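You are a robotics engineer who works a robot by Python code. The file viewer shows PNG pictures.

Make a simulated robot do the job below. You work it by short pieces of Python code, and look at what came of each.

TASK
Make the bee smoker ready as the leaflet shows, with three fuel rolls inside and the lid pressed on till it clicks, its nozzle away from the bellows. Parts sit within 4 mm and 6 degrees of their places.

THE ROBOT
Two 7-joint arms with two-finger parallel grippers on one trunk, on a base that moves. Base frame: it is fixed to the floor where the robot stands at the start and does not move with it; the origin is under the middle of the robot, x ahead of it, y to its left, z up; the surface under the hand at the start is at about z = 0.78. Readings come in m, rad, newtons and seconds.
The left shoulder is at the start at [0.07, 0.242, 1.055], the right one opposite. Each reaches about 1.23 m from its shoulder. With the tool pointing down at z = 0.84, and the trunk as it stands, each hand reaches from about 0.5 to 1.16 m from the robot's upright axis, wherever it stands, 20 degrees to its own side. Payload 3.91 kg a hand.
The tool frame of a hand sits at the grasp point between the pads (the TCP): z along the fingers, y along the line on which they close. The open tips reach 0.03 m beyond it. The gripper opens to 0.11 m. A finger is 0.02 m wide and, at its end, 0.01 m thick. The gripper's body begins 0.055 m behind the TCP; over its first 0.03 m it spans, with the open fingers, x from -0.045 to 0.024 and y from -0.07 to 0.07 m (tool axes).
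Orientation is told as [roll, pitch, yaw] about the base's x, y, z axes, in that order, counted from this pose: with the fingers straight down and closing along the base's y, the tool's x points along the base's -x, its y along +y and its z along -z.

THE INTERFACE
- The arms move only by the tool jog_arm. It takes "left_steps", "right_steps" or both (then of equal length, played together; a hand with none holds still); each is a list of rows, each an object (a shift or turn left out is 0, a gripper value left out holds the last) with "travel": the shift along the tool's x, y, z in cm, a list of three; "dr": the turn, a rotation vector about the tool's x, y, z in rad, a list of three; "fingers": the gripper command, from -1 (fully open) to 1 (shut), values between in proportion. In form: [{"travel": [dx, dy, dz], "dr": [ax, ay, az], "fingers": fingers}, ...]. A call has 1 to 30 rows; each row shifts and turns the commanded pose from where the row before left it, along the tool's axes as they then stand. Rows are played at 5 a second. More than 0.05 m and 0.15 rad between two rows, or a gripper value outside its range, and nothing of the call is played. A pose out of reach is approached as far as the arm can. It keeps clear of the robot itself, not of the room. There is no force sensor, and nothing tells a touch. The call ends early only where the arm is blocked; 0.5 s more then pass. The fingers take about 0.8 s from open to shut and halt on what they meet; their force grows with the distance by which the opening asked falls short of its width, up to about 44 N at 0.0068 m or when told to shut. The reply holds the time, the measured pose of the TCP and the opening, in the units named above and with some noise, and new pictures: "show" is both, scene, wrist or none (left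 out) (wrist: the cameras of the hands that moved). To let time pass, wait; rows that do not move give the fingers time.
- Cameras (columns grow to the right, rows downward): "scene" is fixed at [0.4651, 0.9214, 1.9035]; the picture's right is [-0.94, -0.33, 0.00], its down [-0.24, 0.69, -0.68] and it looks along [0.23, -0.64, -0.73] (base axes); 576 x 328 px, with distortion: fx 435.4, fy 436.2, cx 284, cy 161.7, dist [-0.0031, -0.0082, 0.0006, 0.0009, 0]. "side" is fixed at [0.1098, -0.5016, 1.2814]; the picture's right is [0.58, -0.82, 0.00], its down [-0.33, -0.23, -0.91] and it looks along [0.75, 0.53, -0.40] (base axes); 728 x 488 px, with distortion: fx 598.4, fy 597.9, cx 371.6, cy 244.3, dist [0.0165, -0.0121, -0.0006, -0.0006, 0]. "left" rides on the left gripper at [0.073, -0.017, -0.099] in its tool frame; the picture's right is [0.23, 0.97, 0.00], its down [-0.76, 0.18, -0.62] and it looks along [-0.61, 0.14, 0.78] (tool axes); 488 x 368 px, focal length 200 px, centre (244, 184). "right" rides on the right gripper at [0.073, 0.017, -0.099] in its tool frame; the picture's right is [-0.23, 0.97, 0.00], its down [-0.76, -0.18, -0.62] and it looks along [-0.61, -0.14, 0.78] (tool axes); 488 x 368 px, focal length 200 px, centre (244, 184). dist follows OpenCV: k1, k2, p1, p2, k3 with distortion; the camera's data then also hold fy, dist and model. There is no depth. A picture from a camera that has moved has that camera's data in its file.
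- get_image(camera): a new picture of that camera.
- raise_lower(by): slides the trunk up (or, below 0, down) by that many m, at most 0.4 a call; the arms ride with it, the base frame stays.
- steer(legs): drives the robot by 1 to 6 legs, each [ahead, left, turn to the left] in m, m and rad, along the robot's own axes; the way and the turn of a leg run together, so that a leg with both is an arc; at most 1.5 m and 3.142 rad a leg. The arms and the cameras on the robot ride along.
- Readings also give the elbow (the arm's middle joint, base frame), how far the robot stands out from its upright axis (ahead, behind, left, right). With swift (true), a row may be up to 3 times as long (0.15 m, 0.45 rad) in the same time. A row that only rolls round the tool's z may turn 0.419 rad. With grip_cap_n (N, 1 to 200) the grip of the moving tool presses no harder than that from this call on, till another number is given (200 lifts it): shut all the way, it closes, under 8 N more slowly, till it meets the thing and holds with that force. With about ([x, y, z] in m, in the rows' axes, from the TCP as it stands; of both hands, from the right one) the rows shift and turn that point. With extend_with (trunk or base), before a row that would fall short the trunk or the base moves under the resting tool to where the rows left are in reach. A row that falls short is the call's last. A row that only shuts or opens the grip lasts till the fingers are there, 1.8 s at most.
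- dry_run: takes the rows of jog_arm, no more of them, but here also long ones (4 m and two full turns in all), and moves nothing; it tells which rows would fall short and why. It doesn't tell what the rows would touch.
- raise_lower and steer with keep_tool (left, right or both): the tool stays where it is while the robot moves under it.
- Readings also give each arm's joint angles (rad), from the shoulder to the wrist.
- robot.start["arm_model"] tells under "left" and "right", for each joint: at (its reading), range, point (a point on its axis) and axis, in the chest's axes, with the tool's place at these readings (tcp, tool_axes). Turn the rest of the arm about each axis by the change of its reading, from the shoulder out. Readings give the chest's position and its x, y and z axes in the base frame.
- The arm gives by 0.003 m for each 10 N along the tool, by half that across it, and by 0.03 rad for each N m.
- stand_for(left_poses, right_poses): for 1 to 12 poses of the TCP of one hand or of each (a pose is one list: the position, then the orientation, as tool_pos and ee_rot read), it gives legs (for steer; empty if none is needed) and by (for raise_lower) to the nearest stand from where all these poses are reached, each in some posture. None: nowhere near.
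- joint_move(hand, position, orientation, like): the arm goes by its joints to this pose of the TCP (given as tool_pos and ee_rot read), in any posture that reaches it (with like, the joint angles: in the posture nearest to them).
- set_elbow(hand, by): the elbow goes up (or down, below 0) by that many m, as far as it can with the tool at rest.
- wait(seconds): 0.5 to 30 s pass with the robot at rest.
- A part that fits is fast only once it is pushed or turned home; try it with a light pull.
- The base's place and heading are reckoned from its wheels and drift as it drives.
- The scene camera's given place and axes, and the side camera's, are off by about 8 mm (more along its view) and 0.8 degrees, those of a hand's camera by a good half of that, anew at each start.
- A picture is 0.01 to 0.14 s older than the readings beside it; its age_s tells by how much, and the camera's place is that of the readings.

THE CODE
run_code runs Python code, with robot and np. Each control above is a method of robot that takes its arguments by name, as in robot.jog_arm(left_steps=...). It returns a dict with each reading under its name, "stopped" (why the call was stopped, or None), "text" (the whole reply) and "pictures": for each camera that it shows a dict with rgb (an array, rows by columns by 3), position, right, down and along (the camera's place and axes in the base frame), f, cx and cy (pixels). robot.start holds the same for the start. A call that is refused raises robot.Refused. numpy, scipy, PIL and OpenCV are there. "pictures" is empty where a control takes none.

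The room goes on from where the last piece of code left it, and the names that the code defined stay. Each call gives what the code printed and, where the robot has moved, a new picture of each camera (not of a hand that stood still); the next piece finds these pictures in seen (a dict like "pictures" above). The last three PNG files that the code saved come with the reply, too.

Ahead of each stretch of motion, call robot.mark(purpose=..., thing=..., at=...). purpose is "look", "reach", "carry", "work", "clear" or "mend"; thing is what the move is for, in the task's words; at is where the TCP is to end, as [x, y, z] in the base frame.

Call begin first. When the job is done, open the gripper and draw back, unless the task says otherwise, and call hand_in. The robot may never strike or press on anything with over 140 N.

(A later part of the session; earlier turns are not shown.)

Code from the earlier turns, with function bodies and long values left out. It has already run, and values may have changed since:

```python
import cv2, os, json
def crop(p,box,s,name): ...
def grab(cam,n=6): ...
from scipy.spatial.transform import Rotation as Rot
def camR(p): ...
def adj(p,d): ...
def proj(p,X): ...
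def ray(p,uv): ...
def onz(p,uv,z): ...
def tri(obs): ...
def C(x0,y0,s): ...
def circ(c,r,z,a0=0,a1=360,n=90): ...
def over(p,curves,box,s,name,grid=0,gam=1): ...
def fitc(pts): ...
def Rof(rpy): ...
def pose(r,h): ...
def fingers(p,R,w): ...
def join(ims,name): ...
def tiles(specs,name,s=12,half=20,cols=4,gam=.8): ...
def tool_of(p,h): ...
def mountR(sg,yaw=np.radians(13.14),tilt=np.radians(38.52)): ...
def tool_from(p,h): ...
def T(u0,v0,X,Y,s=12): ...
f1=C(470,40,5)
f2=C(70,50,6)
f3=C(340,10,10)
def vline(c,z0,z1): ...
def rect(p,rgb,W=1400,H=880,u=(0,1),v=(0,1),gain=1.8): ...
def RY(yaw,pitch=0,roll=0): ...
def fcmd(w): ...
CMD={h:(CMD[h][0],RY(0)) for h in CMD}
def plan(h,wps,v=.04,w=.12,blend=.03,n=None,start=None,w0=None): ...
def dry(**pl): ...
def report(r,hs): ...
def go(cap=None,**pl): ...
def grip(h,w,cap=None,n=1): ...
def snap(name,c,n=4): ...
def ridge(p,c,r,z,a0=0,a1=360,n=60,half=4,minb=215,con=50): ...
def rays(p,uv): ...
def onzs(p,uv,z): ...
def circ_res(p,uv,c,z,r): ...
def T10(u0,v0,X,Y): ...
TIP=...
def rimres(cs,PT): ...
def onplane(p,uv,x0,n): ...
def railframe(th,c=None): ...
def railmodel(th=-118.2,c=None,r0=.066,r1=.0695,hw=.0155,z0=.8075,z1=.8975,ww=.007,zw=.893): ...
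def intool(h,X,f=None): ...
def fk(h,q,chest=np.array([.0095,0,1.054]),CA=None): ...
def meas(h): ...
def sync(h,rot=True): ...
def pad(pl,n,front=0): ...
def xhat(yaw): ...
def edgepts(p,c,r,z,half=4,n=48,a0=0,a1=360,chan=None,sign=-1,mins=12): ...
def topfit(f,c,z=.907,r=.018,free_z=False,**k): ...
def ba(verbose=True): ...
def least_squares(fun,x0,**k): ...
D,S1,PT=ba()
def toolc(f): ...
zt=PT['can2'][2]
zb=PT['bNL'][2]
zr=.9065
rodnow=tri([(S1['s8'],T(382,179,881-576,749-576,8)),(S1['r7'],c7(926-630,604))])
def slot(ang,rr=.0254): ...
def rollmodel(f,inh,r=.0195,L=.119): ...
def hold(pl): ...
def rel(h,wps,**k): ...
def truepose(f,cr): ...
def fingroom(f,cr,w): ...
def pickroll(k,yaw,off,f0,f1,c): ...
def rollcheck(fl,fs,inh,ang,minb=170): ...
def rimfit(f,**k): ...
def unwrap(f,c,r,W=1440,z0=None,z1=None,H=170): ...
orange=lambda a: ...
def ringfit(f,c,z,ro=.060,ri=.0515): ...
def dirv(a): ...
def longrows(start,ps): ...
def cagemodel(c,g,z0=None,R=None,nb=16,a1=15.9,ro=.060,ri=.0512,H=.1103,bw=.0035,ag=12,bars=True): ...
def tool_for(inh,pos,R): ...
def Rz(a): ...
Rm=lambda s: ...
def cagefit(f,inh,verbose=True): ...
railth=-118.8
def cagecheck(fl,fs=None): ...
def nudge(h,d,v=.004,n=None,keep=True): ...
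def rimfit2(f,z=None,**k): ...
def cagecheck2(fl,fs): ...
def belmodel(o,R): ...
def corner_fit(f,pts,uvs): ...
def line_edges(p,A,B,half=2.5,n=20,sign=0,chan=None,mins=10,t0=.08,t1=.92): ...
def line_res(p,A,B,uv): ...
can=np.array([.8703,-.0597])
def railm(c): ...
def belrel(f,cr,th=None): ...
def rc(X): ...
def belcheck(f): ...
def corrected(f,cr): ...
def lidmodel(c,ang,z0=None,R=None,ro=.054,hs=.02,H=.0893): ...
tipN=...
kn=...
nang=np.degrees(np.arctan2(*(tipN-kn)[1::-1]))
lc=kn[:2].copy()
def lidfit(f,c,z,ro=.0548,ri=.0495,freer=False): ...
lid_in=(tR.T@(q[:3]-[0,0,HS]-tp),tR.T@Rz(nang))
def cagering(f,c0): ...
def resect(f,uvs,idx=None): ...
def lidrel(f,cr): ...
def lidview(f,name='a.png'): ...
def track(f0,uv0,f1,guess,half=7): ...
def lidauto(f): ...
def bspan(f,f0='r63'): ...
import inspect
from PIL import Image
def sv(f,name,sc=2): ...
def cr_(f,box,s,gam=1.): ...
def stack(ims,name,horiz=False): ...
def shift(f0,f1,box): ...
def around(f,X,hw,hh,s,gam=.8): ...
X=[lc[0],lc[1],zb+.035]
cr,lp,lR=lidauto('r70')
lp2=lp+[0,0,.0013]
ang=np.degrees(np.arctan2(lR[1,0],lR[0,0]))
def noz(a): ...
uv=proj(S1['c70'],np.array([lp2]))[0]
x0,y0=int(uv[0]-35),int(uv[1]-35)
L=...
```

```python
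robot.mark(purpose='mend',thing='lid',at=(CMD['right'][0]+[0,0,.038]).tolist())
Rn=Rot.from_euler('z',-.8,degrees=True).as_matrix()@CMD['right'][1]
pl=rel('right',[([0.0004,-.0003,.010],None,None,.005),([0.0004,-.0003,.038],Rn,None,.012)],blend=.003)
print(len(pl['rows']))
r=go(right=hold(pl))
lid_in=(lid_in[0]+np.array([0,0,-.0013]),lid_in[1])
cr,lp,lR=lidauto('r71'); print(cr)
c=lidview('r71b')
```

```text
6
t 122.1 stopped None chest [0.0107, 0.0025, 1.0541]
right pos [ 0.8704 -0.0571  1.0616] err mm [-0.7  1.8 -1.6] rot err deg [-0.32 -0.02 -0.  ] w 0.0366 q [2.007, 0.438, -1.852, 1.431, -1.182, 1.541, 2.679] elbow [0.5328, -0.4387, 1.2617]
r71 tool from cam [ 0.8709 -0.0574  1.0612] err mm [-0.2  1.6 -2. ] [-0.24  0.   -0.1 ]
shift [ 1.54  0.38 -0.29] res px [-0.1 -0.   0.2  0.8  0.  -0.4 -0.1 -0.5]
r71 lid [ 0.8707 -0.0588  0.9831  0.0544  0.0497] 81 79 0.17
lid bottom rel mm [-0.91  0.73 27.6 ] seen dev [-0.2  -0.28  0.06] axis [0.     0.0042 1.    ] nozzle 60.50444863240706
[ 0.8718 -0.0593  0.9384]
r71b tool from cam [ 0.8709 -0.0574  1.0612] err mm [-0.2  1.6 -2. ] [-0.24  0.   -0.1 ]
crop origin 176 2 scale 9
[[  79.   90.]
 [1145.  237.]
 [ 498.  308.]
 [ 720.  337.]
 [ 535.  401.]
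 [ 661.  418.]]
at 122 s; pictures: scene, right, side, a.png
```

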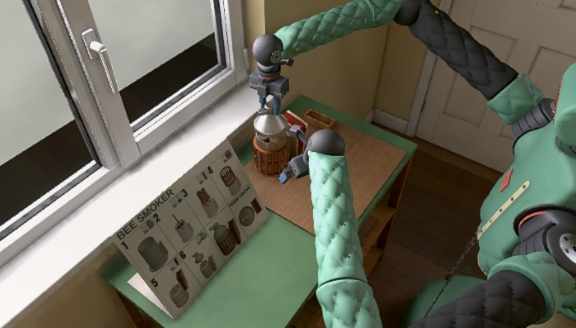

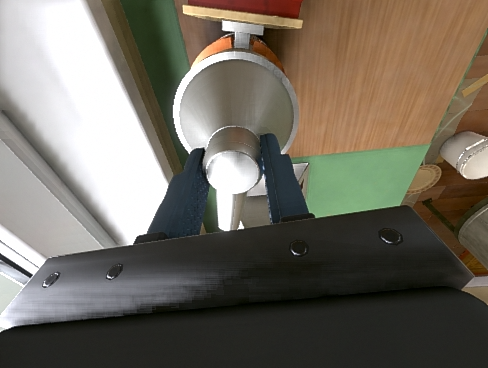

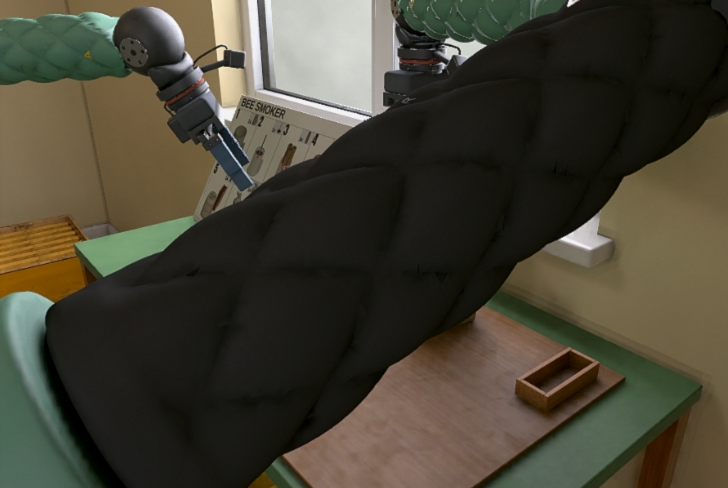

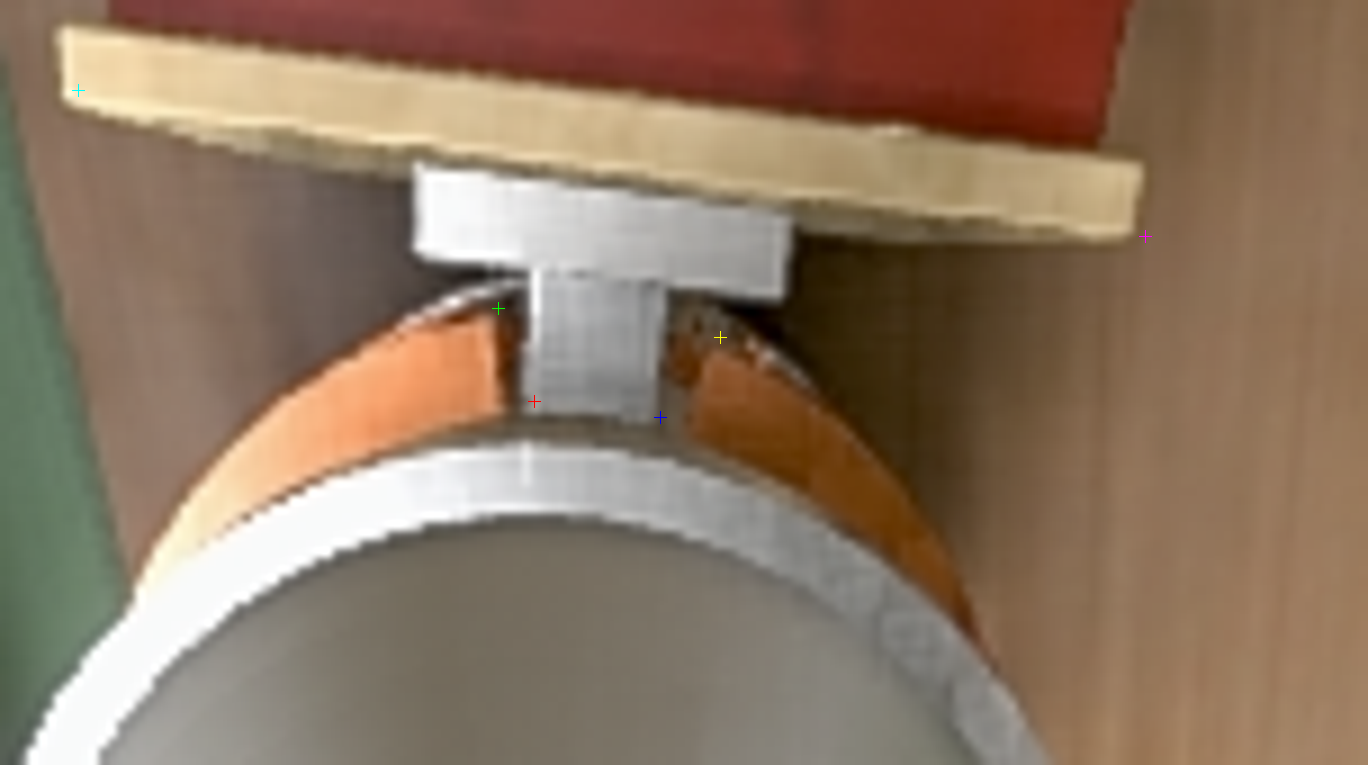

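```python
snap('c71','scene',16)
uv=proj(S1['c71'],np.array([[can[0],can[1],zt]]))[0]; x0,y0=int(uv[0]-35),int(uv[1]-40)
a=cr_('c71',(x0,y0,x0+70,y0+75),11,.8)
b=cr_('s52',(375,195,470,260),9,.8)
stack([a,b],'a.png',True)
stack([around(f,[can[0],can[1],zt],60,45,7) for f in ('s44','s46')],'b.png',True)
```

```text
at 122 s; pictures: a.png, b.png
```

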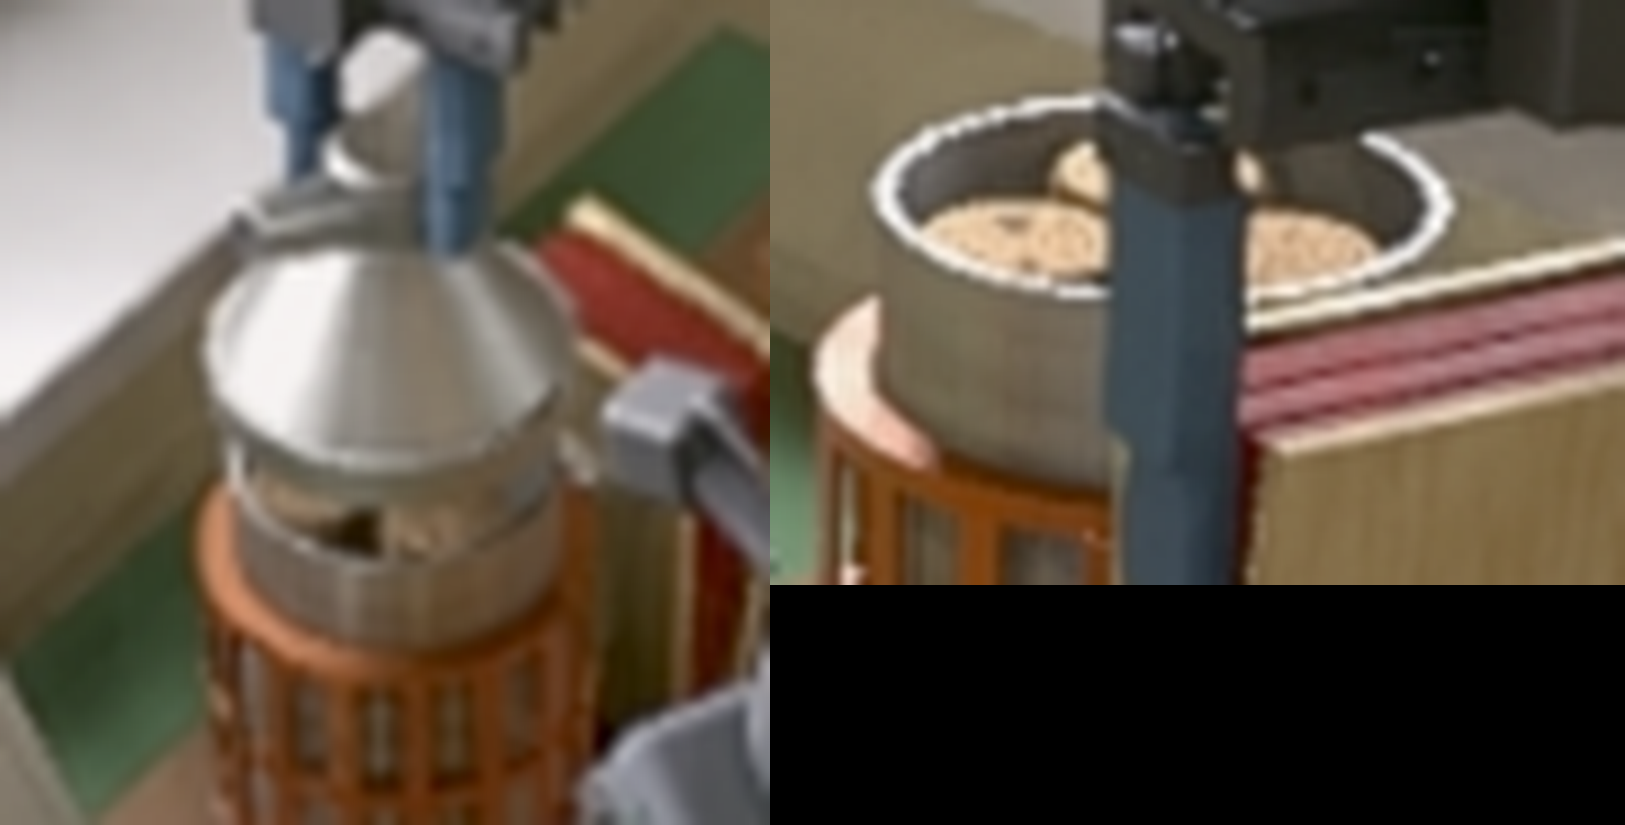

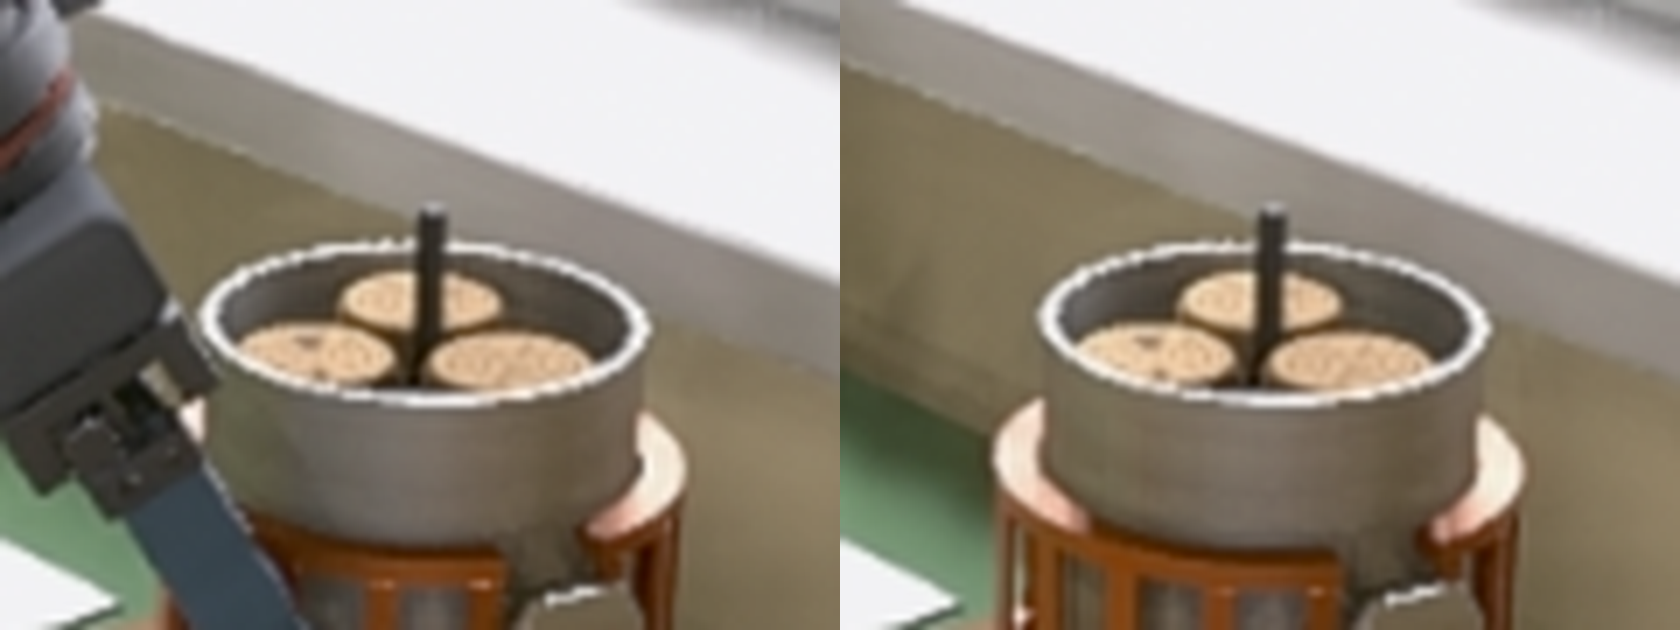

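```python
print('TIP',TIP); print('PT',{k:v for k,v in PT.items()} if isinstance(PT,dict) else PT); print(f1,f2,f3)
sv('side','a.png',2)
rect(S1['left'],np.clip(S1['left']['rgb'],0,255).astype(np.uint8),W=1400,H=800,u=(0,.5),v=(.68,1),gain=1.5).save('b.png')
```

```text
TIP [('right', 'right', -1, 1, 0, 0.11, (154.83333333333334, 157.0), 0.3), ('right', 'right', -1, -1, 0, 0.11, (167.41666666666666, 179.0), 0.3), ('right', 'right', 1, 1, 0, 0.11, (317.1666666666667, 123.66666666666667), 0.3), ('right', 'right', 1, -1, 0, 0.11, (317.1666666666667, 150.5), 0.3), ('left', 'left', -1, 1, 0, 0.11, (170.0, 127.16666666666667), 0.3), ('left', 'left', -1, -1, 0, 0.11, (170.0, 151.5), 0.3), ('left', 'left', 1, 1, 0, 0.11, (321.1666666666667, 158.0), 0.3), ('left', 'left', 1, -1, 0, 0.11, (309.75, 177.83333333333334), 0.3), ('side', 'right', 1, 1, 0, 0.11, (497.2, 149.2), 0.7), ('side', 'right', 1, -1, 0, 0.11, (506.2, 145.0), 0.7), ('side', 'right', -1, 1, 0, 0.11, (619.2, 168.4), 0.7), ('side', 'right', -1, 1, 1, 0.11, (630.2, 169.8), 1), ('side', 'left', 1, 1, 0, 0.11, (108.0, 131.83333333333331), 0.7), ('side', 'left', 1, -1, 0, 0.11, (120.66666666666666, 129.83333333333331), 0.7), ('side', 'left', -1, 1, 1, 0.11, (161.83333333333331, 144.66666666666669), 1), ('side', 'left', -1, -1, 1, 0.11, (174.33333333333331, 142.0), 1), ('scene', 'right', 1, -1, 1, 0.11, (357.3, 60.5), 1), ('scene', 'right', 1, 1, 1, 0.11, (363.5, 61.7), 1), ('r1', 'r1', -1, 1, 0, 0.045, (198.6, 148.6), 0.4), ('r1', 'r1', -1, -1, 0, 0.045, (207.8, 172.0), 0.4), ('r1', 'r1', 1, 1, 0, 0.045, (266.0, 134.3), 0.4)]
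PT {'A': array([0.6655, 0.1119, 0.9065]), 'B': array([0.769 , 0.0316, 0.9064]), 'C': array([0.9098, 0.0542, 0.9065]), 'rodtop': array([ 0.836 , -0.2412,  0.9575]), 'bFR': array([ 0.851 , -0.4031,  0.7877]), 'bNL': array([0.5651, 0.1958, 0.7877]), 'bel_in_far': array([ 0.8306, -0.3308,  0.9371]), 'bel_out_far': array([ 0.8166, -0.3806,  0.9373]), 'bel_out_near': array([ 0.7204, -0.3533,  0.9372]), 'bel_in_near': array([ 0.7346, -0.3037,  0.937 ]), 'cage_end_far': array([ 0.6197, -0.0798,  0.8981]), 'lidtop': array([ 0.5626, -0.1965,  0.8771]), 'tNL': array([0.6822, 0.6511, 0.7779]), 'tFR': array([ 0.9053, -0.4907,  0.7779]), 'tNR': array([ 0.3977, -0.3469,  0.7779]), 'can': array([ 0.8694, -0.0596,  0.9388]), 'can2': array([ 0.8705, -0.0604,  0.9387])}
<function C.<locals>.<lambda> at 0x7f59e7bd76a0> <function C.<locals>.<lambda> at 0x7f59e7bd7ce0> <function C.<locals>.<lambda> at 0x7f59e7bd7c40>
at 122 s; pictures: a.png, b.png
```

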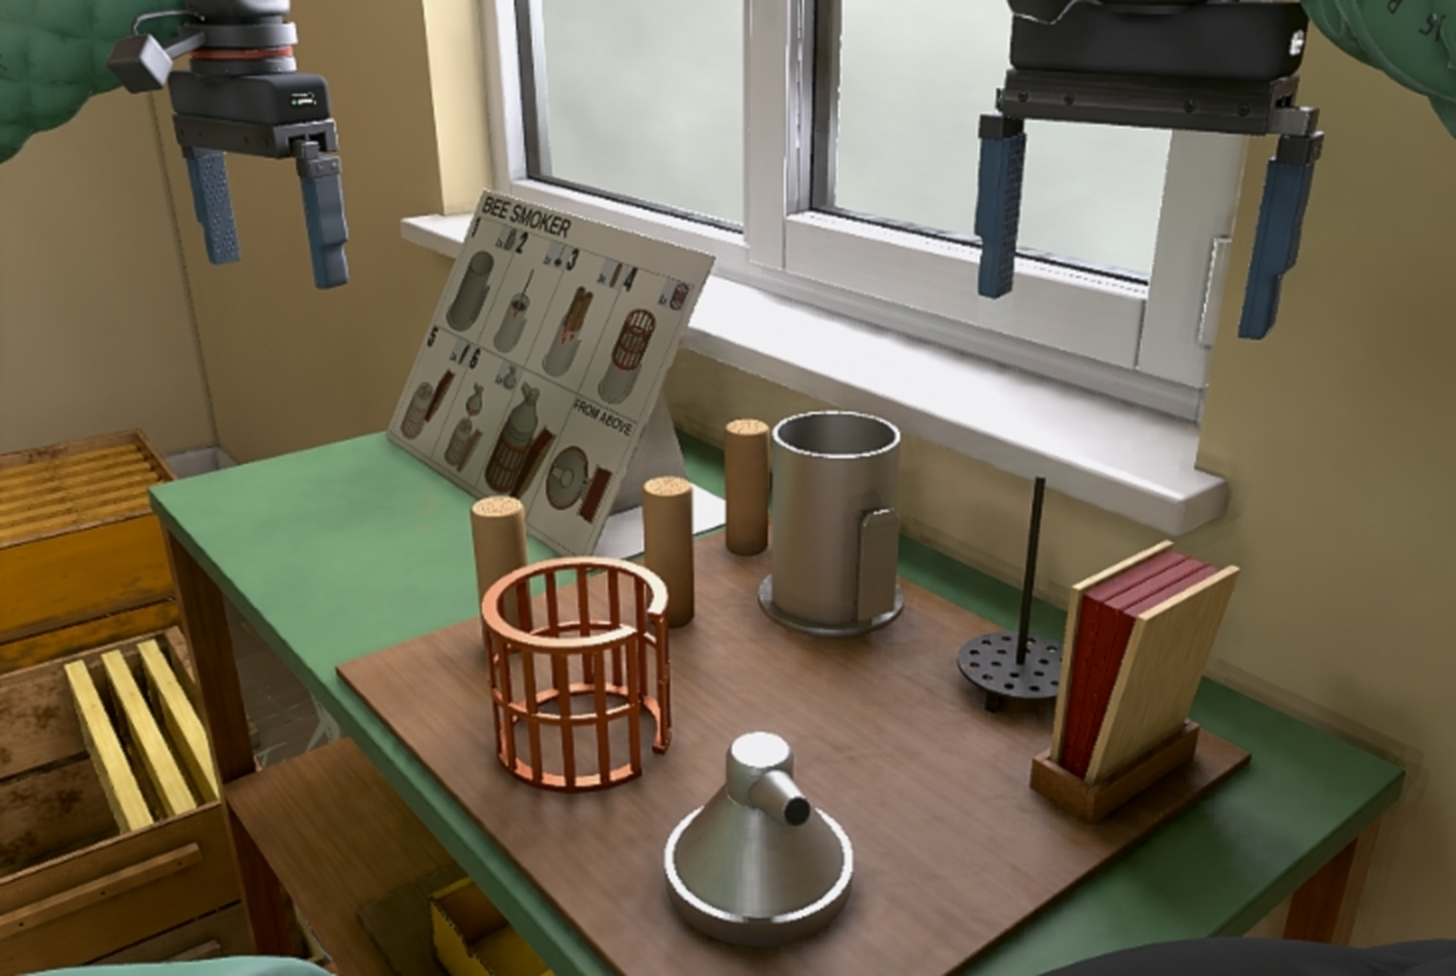

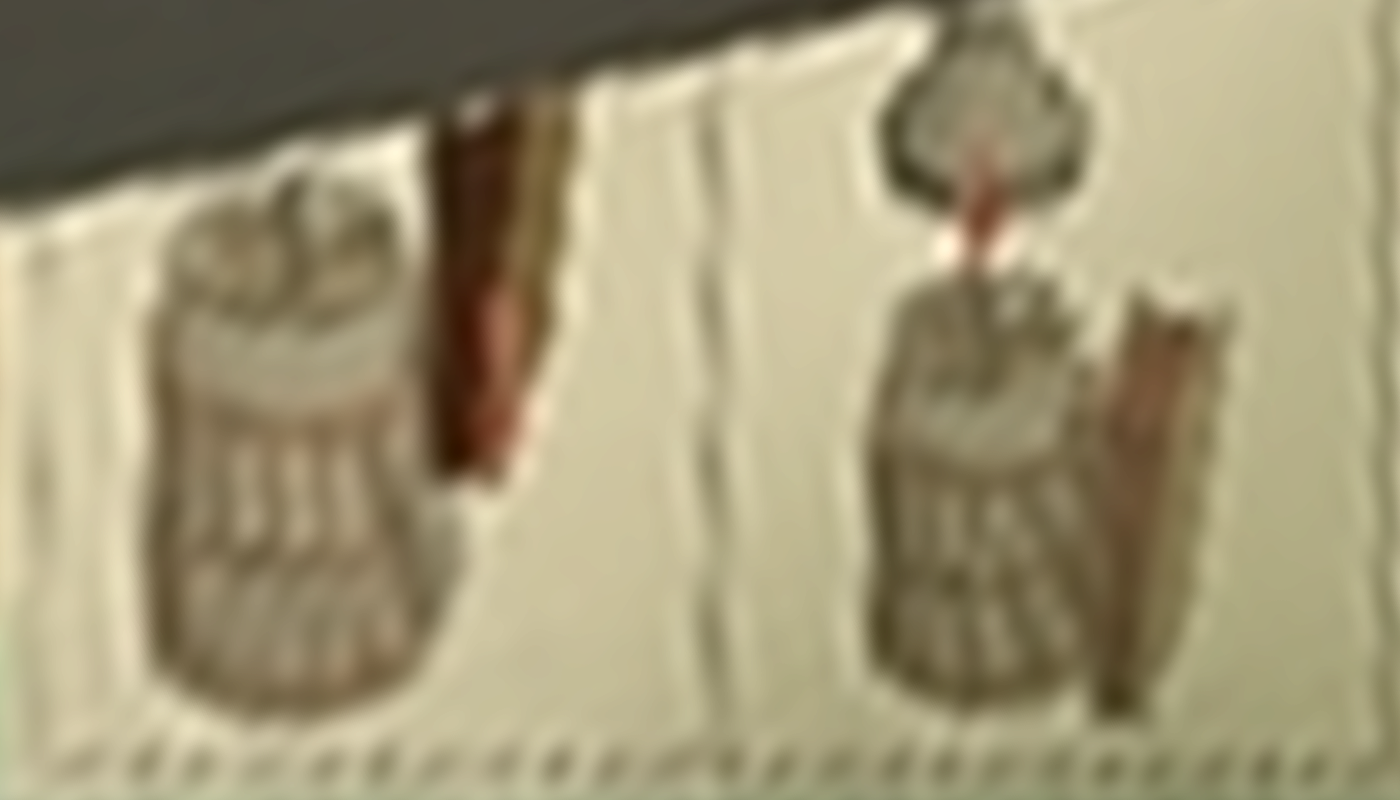

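```python
tgt=np.array([.8711,-.0587,1.0385])
robot.mark(purpose='mend',thing='lid',at=tgt.tolist())
pl=plan('right',[(tgt,None,None,.007)],n=5)
r=go(right=hold(pl))
cr,lp,lR=lidauto('r72'); print(cr); bspan('r72')
```

```text
t 123.4 stopped None chest [0.0107, 0.0024, 1.0541]
right pos [ 0.8717 -0.0577  1.0369] err mm [ 0.6  1.  -1.6] rot err deg [-0.32 -0.02 -0.  ] w 0.0366 q [1.984, 0.442, -1.861, 1.447, -1.201, 1.513, 2.686] elbow [0.5341, -0.4409, 1.2479]
r72 tool from cam [ 0.8715 -0.0572  1.0372] err mm [ 0.4  1.5 -1.3] [-0.11 -0.07 -0.03]
shift [ 1.29  0.69 -0.23] res px [ 0.1 -0.5 -0.1  0.5 -0.4 -0.1  0.3  0.1]
r72 lid [ 0.8715 -0.0585  0.9591  0.0544  0.0497] 83 81 0.16
lid bottom rel mm [0.08 0.79 3.52] seen dev [-0.19 -0.31  0.13] axis [-0.0012  0.002   1.    ] nozzle 60.57428960430713
[ 0.8716 -0.059   0.9385]
r72 camera height change vs r63 mm 13.94 [[2.67, 1.3], [-6.9, -3.99], [-0.37, -1.35], [-2.02, -2.38]]
at 123 s; pictures: scene, right, side
```

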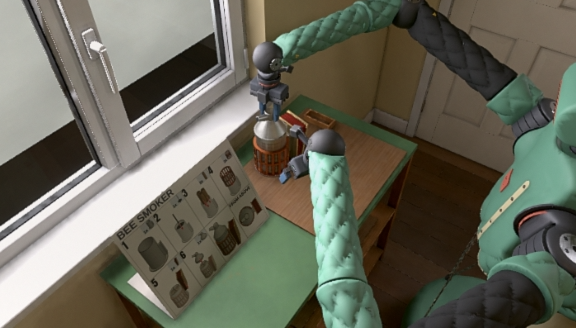

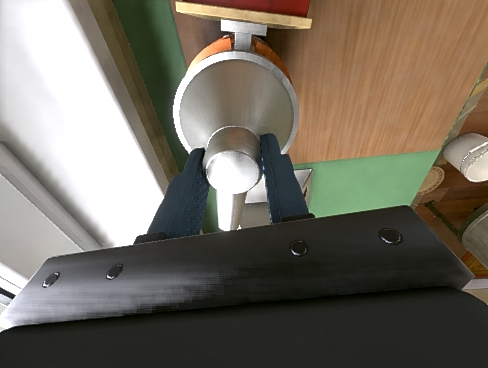

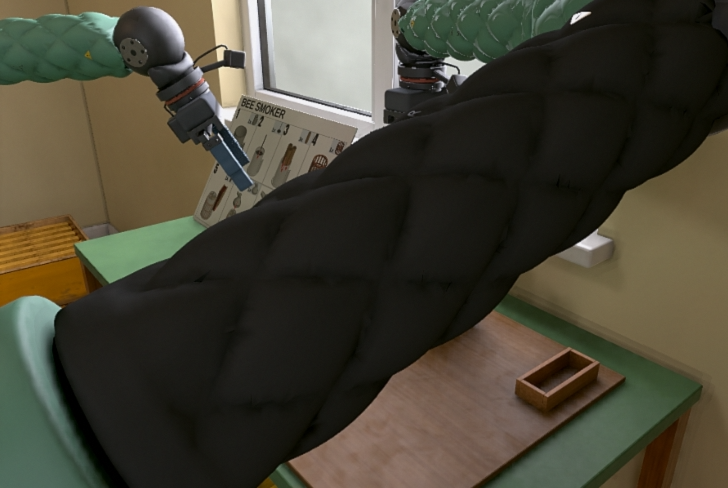

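```python
robot.mark(purpose='work',thing='lid',at=[.8711,-.0588,1.0205])
pl=plan('right',[([.8711,-.0590,1.034],None,None,.003),([.8711,-.0590,1.003],None,None,.0035)],n=12,blend=.002)
pl['rows']+= [dict(travel=[0,0,0],dr=[0,0,0],fingers=1.)]*3
r=go(right=hold(pl))
cr,lp,lR=lidauto('r73'); print(cr); bspan('r73')
```

```text
t 126.5 stopped None chest [0.0063, 0.0027, 1.054]
right pos [ 0.8728 -0.0582  1.0208] err mm [ 1.7  0.8 17.8] rot err deg [-0.08 -0.    0.05] w 0.0366 q [1.962, 0.442, -1.864, 1.443, -1.213, 1.497, 2.683] elbow [0.5396, -0.4422, 1.236]
r73 tool from cam [ 0.8703 -0.0582  1.0212] err mm [-0.8  0.8 18.2] [ 0.07 -0.04  0.06]
shift [-0.1   0.34 -0.45] res px [ 0.1 -0.5 -0.1  0.3 -0.8  0.1  0.8  0.2]
r73 lid [ 0.8701 -0.0592  0.9432  0.0544  0.0497] 81 81 0.16
lid bottom rel mm [  0.19   0.41 -12.25] seen dev [-0.23 -0.21  0.22] axis [-0.0007 -0.0012  1.    ] nozzle 60.65989810661029
[ 0.8702 -0.0594  0.9383]
r73 camera height change vs r63 mm -2.48 [[-3.08, 0.6], [-0.59, -2.67], [-1.09, -0.08], [-1.28, -1.03]]
at 127 s; pictures: scene, right, side
```

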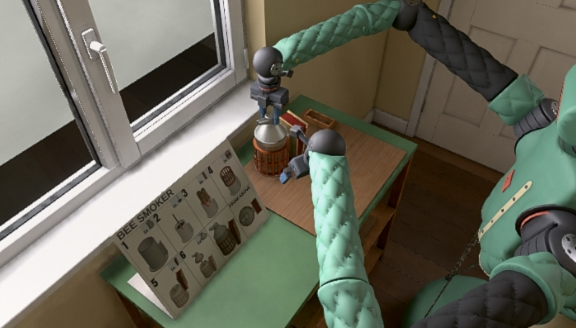

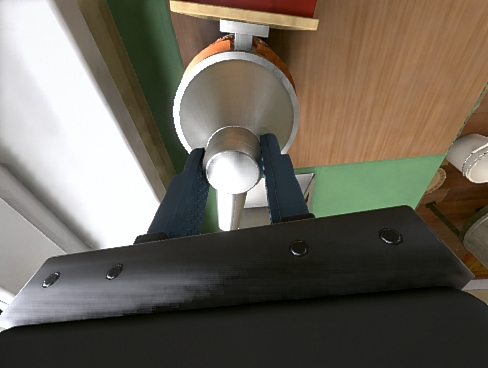

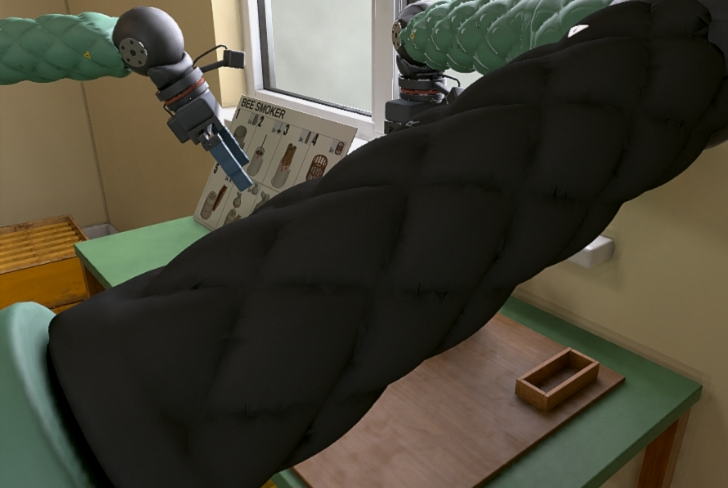

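```python
robot.mark(purpose='work',thing='lid',at=[.8711,-.0590,1.0215])
pl=plan('right',[([.8711,-.0590,1.0205],None,None,.003)],n=7)
r=go(right=hold(pl))
snap('r74','right',16); cr,lp,lR=lidauto('r74'); print(cr); bspan('r74'); bspan('r74','r73'); snap('l74','left',8)
print('can foot',shift('l70','l74',(245,3,315,42)),'bellows',shift('l70','l74',(322,3,375,36)),'leaflet',shift('l70','l74',(60,20,190,110)))
```

```text
t 128.1 stopped None chest [0.0112, 0.0024, 1.0543]
right pos [ 0.8731 -0.0584  1.0209] err mm [2.  0.6 0.4] rot err deg [-0.06  0.11  0.05] w 0.0366 q [1.974, 0.443, -1.874, 1.452, -1.204, 1.491, 2.686] elbow [0.5371, -0.4432, 1.2425]
r74 tool from cam [ 0.8706 -0.0585  1.0213] err mm [-0.5  0.5  0.8] [0.12 0.05 0.05]
shift [ 0.04  0.22 -0.23] res px [ 0.2 -0.5 -0.2  0.4 -0.8  0.1  0.8  0.2]
r74 lid [ 0.8704 -0.0593  0.9433  0.0544  0.0497] 81 81 0.14
lid bottom rel mm [  0.25   0.38 -12.36] seen dev [-0.22 -0.2   0.17] axis [ 0.0009 -0.0021  1.    ] nozzle 60.64573237417658
[ 0.8703 -0.0595  0.9385]
r74 camera height change vs r63 mm -2.74 [[-3.08, 0.6], [-0.38, -2.7], [-1.12, -0.08], [-1.3, -0.98]]
r74 camera height change vs r73 mm 0.04 [[-0.01, 0.0], [-0.04, -0.02], [-0.02, -0.01], [-0.04, 0.06]]
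l74 tool from cam [0.6903 0.152  1.0403] err mm [0.3 2.  0.3] [-0.05  0.51 -0.03]
can foot (array([0.16, 0.02]), 0.908) bellows (array([0.28, 0.28]), 0.954) leaflet (array([-0.01,  0.43]), 0.983)
at 128 s; pictures: scene, side
```

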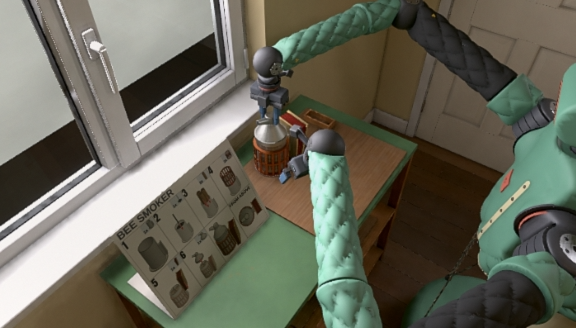

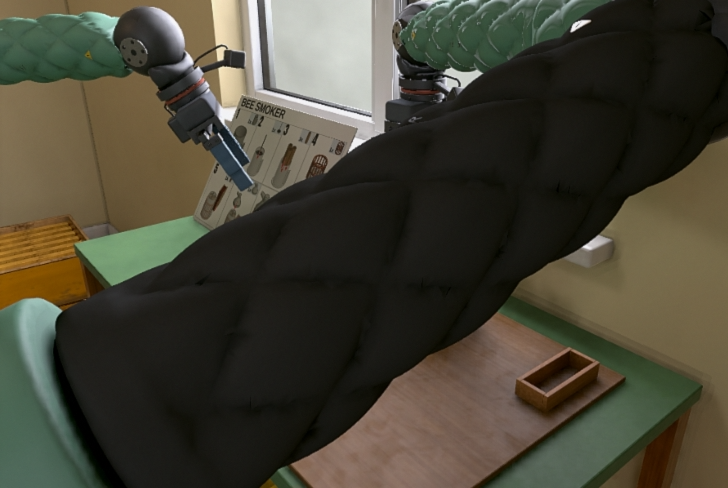

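```python
robot.mark(purpose='work',thing='lid',at=[.8711,-.0590,1.0228])
pl=plan('right',[([.8711,-.0590,1.0228],None,None,.001)],n=4)
r=go(right=hold(pl))
snap('r75','right',16); cr,lp,lR=lidauto('r75'); print(cr); bspan('r75'); bspan('r75','r74'); snap('l75','left',8)
print('can foot',shift('l74','l75',(245,3,315,42)),'bellows',shift('l74','l75',(322,3,375,36)),'leaflet',shift('l74','l75',(60,20,190,110)))
print('right cam: board',shift('r74','r75',(330,20,420,140)),'sill',shift('r74','r75',(60,20,140,120)),'cage',shift('r74','r75',(200,20,280,52)),'lid',shift('r74','r75',(180,60,295,140)))
```

```text
t 129.1 stopped None chest [0.0098, 0.0011, 1.0535]
right pos [ 0.8715 -0.0583  1.0208] err mm [ 0.4  0.7 -2. ] rot err deg [ 0.14 -0.04  0.05] w 0.0366 q [1.974, 0.449, -1.873, 1.459, -1.204, 1.487, 2.688] elbow [0.5376, -0.4446, 1.2443]
r75 tool from cam [ 0.8717 -0.0596  1.0205] err mm [ 0.6 -0.6 -2.3] [ 0.16 -0.07 -0.09]
shift [ 1.23 -0.64 -0.69] res px [-0.  -0.1 -0.1  0.1 -0.8 -0.2  0.9  0.3]
r75 lid [ 0.8716 -0.0604  0.9425  0.0544  0.0497] 83 79 0.15
lid bottom rel mm [  0.32   0.22 -12.69] seen dev [-0.21 -0.2   0.17] axis [-0.0012 -0.0029  1.    ] nozzle 60.50578567747085
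[ 0.8715 -0.0603  0.938 ]
r75 camera height change vs r63 mm -2.81 [[-3.08, 0.63], [-0.35, -2.36], [-1.14, -0.08], [-1.34, -1.01]]
r75 camera height change vs r74 mm -0.07 [[0.02, 0.02], [0.07, 0.03], [-0.01, -0.02], [-0.04, -0.04]]
l75 tool from cam [0.6901 0.1521 1.0404] err mm [0.1 2.1 0.4] [-0.05  0.51 -0.03]
can foot (array([-0.  , -0.31]), 0.882) bellows (array([-0.17, -0.04]), 0.967) leaflet (array([-0.07, -0.2 ]), 0.994)
right cam: board (array([-0.03, -0.17]), 0.997) sill (array([0.13, 0.03]), 0.999) cage (array([-0.  , -0.01]), 0.995) lid (array([0.  , 0.02]), 0.999)
at 129 s; pictures: scene, side
```

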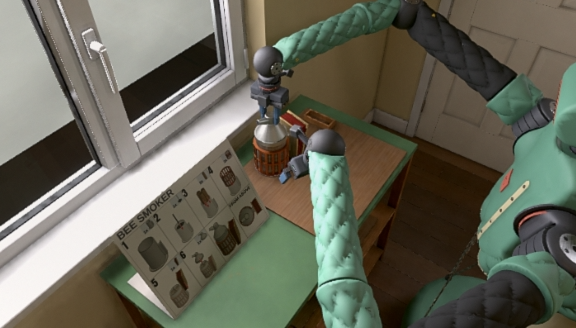

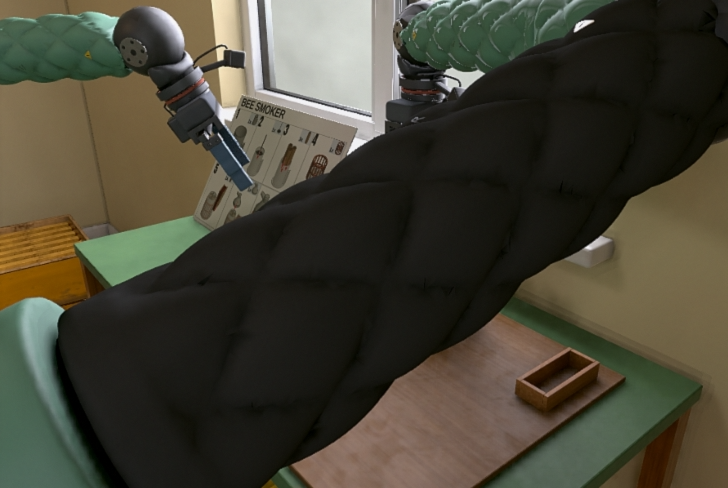

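```python
robot.mark(purpose='work',thing='lid',at=[.8711,-.0590,1.0242])
pl=plan('right',[([.8711,-.0590,1.0242],None,None,.001)],n=3)
r=go(right=hold(pl))
snap('r76','right',16); cr,lp,lR=lidauto('r76'); print(cr); bspan('r76','r74'); snap('l76','left',8)
print('can foot',shift('l74','l76',(245,3,315,42)),'bellows',shift('l74','l76',(322,3,375,36)),'leaflet',shift('l74','l76',(60,20,190,110)))
print('right cam: board',shift('r74','r76',(330,20,420,140)),'sill',shift('r74','r76',(60,20,140,120)),'cage',shift('r74','r76',(200,20,280,52)),'lid',shift('r74','r76',(180,60,295,140)))
```

```text
t 129.8 stopped None chest [0.0117, 0.0004, 1.055]
right pos [ 0.8719 -0.0605  1.0208] err mm [ 0.8 -1.5 -3.4] rot err deg [ 0.05  0.09 -0.06] w 0.0366 q [1.974, 0.447, -1.873, 1.457, -1.204, 1.491, 2.688] elbow [0.5376, -0.4446, 1.2443]
r76 tool from cam [ 0.8721 -0.0587  1.0212] err mm [ 1.   0.3 -3. ] [ 0.17  0.09 -0.07]
shift [ 1.41  0.14 -0.47] res px [ 0.2 -0.3 -0.   0.  -0.9  0.2  0.7  0.2]
r76 lid [ 0.8718 -0.0595  0.9432  0.0544  0.0497] 84 78 0.14
lid bottom rel mm [  0.28   0.27 -12.19] seen dev [-0.22 -0.16  0.18] axis [ 0.0015 -0.0029  1.    ] nozzle 60.53483561093297
[ 0.8717 -0.0596  0.9382]
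r76 camera height change vs r74 mm 0.13 [[0.01, 0.07], [-0.1, 0.1], [0.02, -0.0], [-0.05, 0.01]]
l76 tool from cam [0.6905 0.1519 1.0401] err mm [0.5 1.9 0.1] [-0.05  0.53 -0.04]
can foot (array([ 0.05, -0.55]), 0.864) bellows (array([-0.21, -0.2 ]), 0.956) leaflet (array([-0.24,  0.05]), 0.995)
right cam: board (array([ 0.05, -0.19]), 0.996) sill (array([1.32, 1.06]), 0.999) cage (array([0.02, 0.05]), 0.992) lid (array([0.01, 0.02]), 0.998)
at 130 s; pictures: scene, side
```

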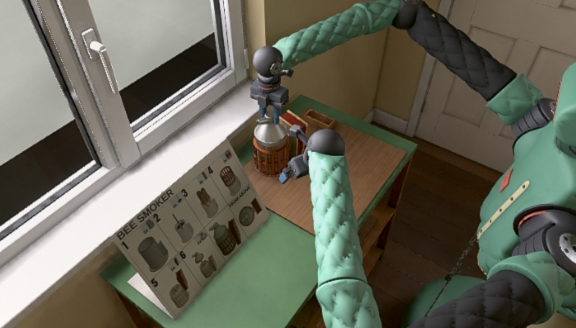

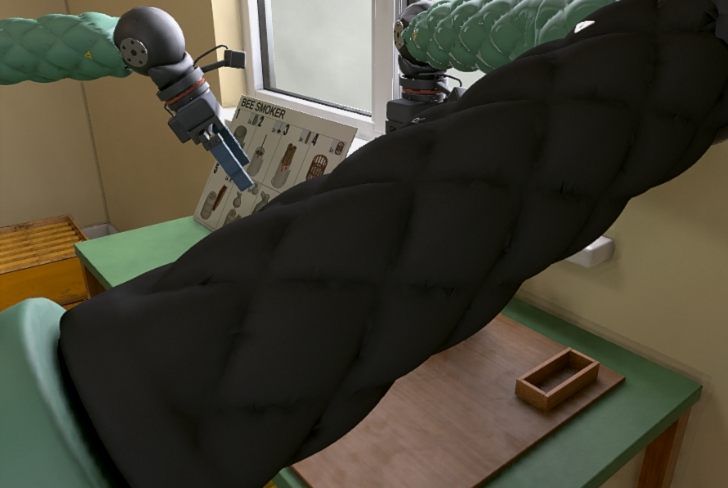

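```python
snap('r76b','right',24)
patches={'leafletfoot':(245,165,312,205),'boardcorner':(290,150,440,175),'board':(330,20,420,140),'jug':(440,135,487,190),'belL':(168,0,200,22),'belR':(295,10,325,36),'chan':(215,18,272,42),'cageL':(200,32,236,52),'lid':(180,60,295,140)}
for a,b in (('r73','r74'),('r74','r75'),('r75','r76'),('r74','r76b'),('r76','r76b')):
    out=[]
    for k_,bx in patches.items():
        try: s__,c__=shift(a,b,bx); out.append(f'{k_} {s__[0]:.2f},{s__[1]:.2f}')
        except Exception as e: out.append(k_+' x')
    print(a,b,' | '.join(out))
# mean readings at rest
rs=[robot.get_image(camera='right') for _ in range(1)]
print(rs[0]['text'][:600])
```

```text
r76b tool from cam [ 0.8721 -0.0587  1.0212] err mm [ 1.   0.3 -3. ] [ 0.17  0.09 -0.07]
r73 r74 leafletfoot 0.01,-0.02 | boardcorner -0.10,-0.07 | board -0.10,-0.22 | jug -0.38,-0.26 | belL -0.02,0.01 | belR -0.08,-0.02 | chan -0.05,0.02 | cageL -0.07,0.01 | lid -0.00,0.02
r74 r75 leafletfoot -0.03,-0.11 | boardcorner -0.14,-0.31 | board -0.03,-0.17 | jug -0.10,-0.49 | belL -0.01,0.06 | belR 0.03,0.01 | chan -0.01,0.01 | cageL 0.07,-0.06 | lid 0.00,0.02
r75 r76 leafletfoot 0.02,0.07 | boardcorner 0.03,0.05 | board 0.09,-0.06 | jug -0.44,-0.36 | belL -0.01,0.05 | belR -0.07,0.01 | chan 0.04,0.07 | cageL 0.07,0.09 | lid -0.00,0.02
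r74 r76b leafletfoot 0.03,-0.05 | boardcorner -0.10,-0.26 | board 0.06,-0.18 | jug -0.51,-0.77 | belL -0.01,0.08 | belR -0.09,0.06 | chan 0.00,0.09 | cageL 0.12,0.04 | lid 0.02,0.00
r76 r76b leafletfoot 0.00,0.00 | boardcorner 0.00,0.00 | board -0.02,0.02 | jug -0.00,-0.00 | belL 0.01,0.01 | belR -0.00,-0.00 | chan 0.01,0.00 | cageL -0.00,0.00 | lid 0.01,-0.01
taken
at 130 s; pictures: none, as the robot has not moved
```

```python
robot.mark(purpose='work',thing='lid',at=[.8711,-.0590,1.0255])
pl=plan('right',[([.8711,-.0590,1.0255],None,None,.001)],n=3)
r=go(right=hold(pl))
snap('r77','right',16); cr,lp,lR=lidauto('r77'); print(cr); bspan('r77','r74'); snap('l77','left',8)
print('can foot',shift('l74','l77',(245,3,315,42)),'bellows',shift('l74','l77',(322,3,375,36)),'leaflet',shift('l74','l77',(60,20,190,110)))
def cmp(a,b):
    out=[]
    for k_,bx in patches.items():
        try: s__,c__=shift(a,b,bx); out.append(f'{k_} {s__[0]:.2f},{s__[1]:.2f}')
        except Exception as e: out.append(k_+' x')
    print(a,b,' | '.join(out))
cmp('r74','r77')
```

```text
t 131.0 stopped None chest [0.0113, 0.0018, 1.0546]
right pos [ 0.8714 -0.0595  1.0244] err mm [ 0.3 -0.5 -1.1] rot err deg [-0.14  0.01 -0.  ] w 0.0366 q [1.979, 0.445, -1.874, 1.456, -1.204, 1.496, 2.688] elbow [0.5358, -0.4417, 1.248]
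r77 tool from cam [ 0.8712 -0.0581  1.0241] err mm [ 0.1  0.9 -1.4] [-0.17 -0.07 -0.07]
shift [ 1.42  0.31 -0.73] res px [-0.  -0.4 -0.   0.2 -0.5 -0.   0.6  0.3]
r77 lid [ 0.8711 -0.0594  0.9461  0.0544  0.0497] 78 77 0.16
lid bottom rel mm [-0.38  0.16 -9.04] seen dev [-0.17 -0.18  0.18] axis [-0.0012  0.003   1.    ] nozzle 60.525488438803684
[ 0.8717 -0.0594  0.938 ]
r77 camera height change vs r74 mm 4.33 [[0.97, 1.13], [-2.36, 0.33], [-0.61, 0.69], [-0.54, 0.22]]
l77 tool from cam [0.69   0.1521 1.0401] err mm [0.  2.1 0.1] [-0.05  0.51 -0.03]
can foot (array([-0.02, -0.7 ]), 0.897) bellows (array([ 0.15, -0.72]), 0.957) leaflet (array([-0.33, -0.23]), 0.986)
r74 r77 leafletfoot -0.03,-0.21 | boardcorner -0.42,-0.37 | board -1.02,0.12 | jug 0.15,0.56 | belL 0.90,1.23 | belR -2.41,0.68 | chan -0.47,0.68 | cageL -0.41,0.45 | lid 0.04,0.04
at 131 s; pictures: scene, right, side
```

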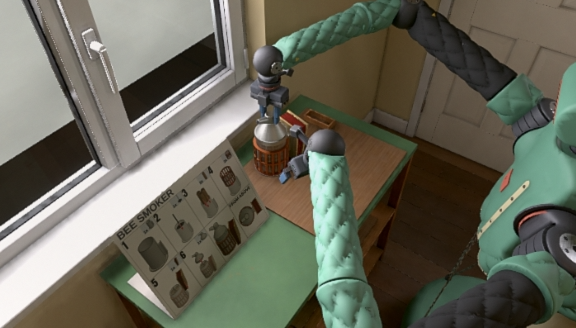

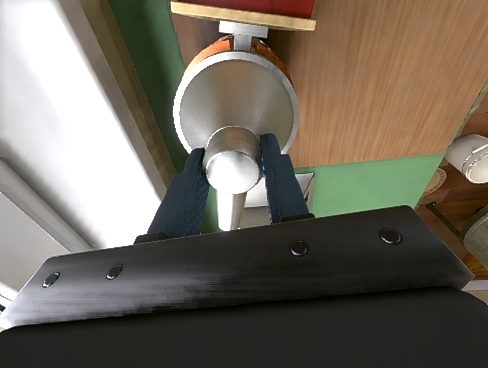

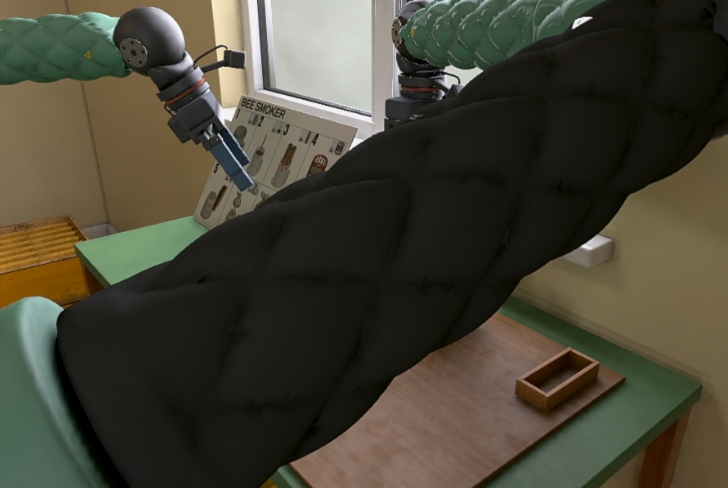

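```python
robot.mark(purpose='mend',thing='lid',at=[.8712,-.0589,1.0632])
pl=plan('right',[([.8712,-.0590,1.035],None,None,.005),([.8712,-.0589,1.0632],None,None,.012)],blend=.003)
r=go(right=hold(pl))
cr,lp,lR=lidauto('r78'); print(cr)
tgt=np.array([.8711,-.0589,1.0385])
robot.mark(purpose='mend',thing='lid',at=tgt.tolist())
r=go(right=hold(plan('right',[(tgt,None,None,.007)],n=5)))
cr,lp,lR=lidauto('r79'); print(cr); bspan('r79','r72')
```

```text
t 132.7 stopped None chest [0.0113, 0.0018, 1.0545]
right pos [ 0.8725 -0.0582  1.0626] err mm [ 1.3  0.7 -0.6] rot err deg [-0.14  0.01 -0.  ] w 0.0366 q [2.007, 0.435, -1.854, 1.422, -1.18, 1.541, 2.672] elbow [0.5341, -0.4392, 1.2614]
r78 tool from cam [ 0.8733 -0.058   1.062 ] err mm [ 2.1  0.9 -1.2] [-0.21 -0.03 -0.02]
shift [ 1.9  -0.01 -0.04] res px [-0.2  0.4  0.1  0.2  0.1 -0.4  0.  -0.3]
r78 lid [ 0.8733 -0.0592  0.9841  0.0544  0.0497] 84 80 0.17
lid bottom rel mm [ 1.24  0.59 28.21] seen dev [-0.14 -0.17  0.18] axis [-0.0005  0.0036  1.    ] nozzle 60.57632983448007
[ 0.8722 -0.0597  0.9387]
t 134.0 stopped None chest [0.0114, 0.0018, 1.0545]
right pos [ 0.8724 -0.0595  1.0374] err mm [ 1.3 -0.6 -1.1] rot err deg [-0.14  0.01 -0.  ] w 0.0366 q [1.986, 0.443, -1.862, 1.447, -1.199, 1.513, 2.684] elbow [0.5374, -0.4432, 1.248]
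r79 tool from cam [ 0.8715 -0.0588  1.0372] err mm [ 0.4  0.1 -1.3] [-0.14 -0.    0.04]
shift [ 1.36  0.16 -0.33] res px [-0.1 -0.3 -0.1  0.6 -0.2 -0.2  0.4 -0.1]
r79 lid [ 0.8714 -0.06    0.9592  0.0544  0.0497] 81 79 0.15
lid bottom rel mm [-0.09 -0.32  3.66] seen dev [-0.14 -0.18  0.14] axis [-0.      0.0024  1.    ] nozzle 60.63586856956778
[ 0.8717 -0.0595  0.9384]
r79 camera height change vs r72 mm 1.27 [[1.01, 1.76], [0.07, 1.85], [0.18, 1.5], [0.27, 1.65]]
at 134 s; pictures: scene, right, side
```

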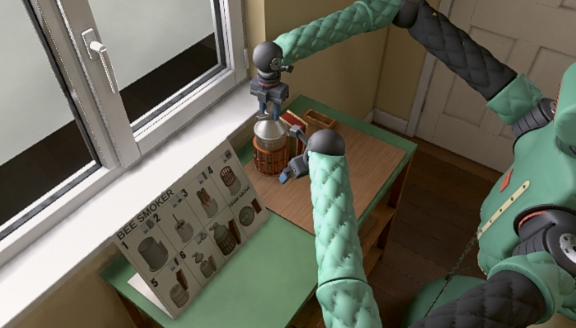

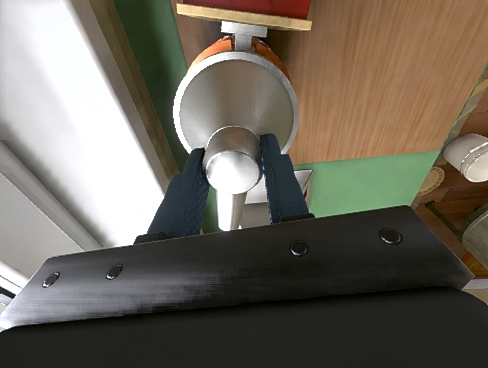

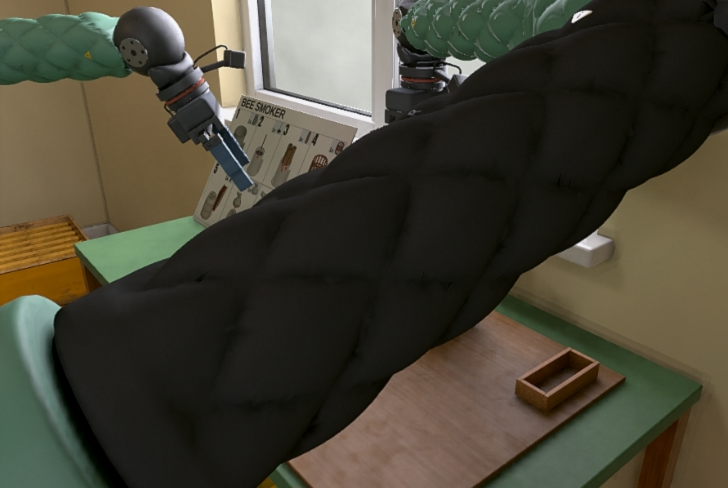

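```python
from scipy.ndimage import gaussian_filter
def gray(f,s=.8): 
    a=np.log(np.clip(S1[f]['rgb'].astype(float),0,255).mean(2)+8); return gaussian_filter(a,s)-gaussian_filter(a,6)
def backz(p,uv,z):
    d=np.array([ray(p,q) for q in uv]); d=d[:,1] if d.ndim==3 else d
    o=np.array(p['position']); return o+d*((z-o[2])/d[:,2])[:,None]
```

```text
at 134 s; pictures: none, as the robot has not moved
```

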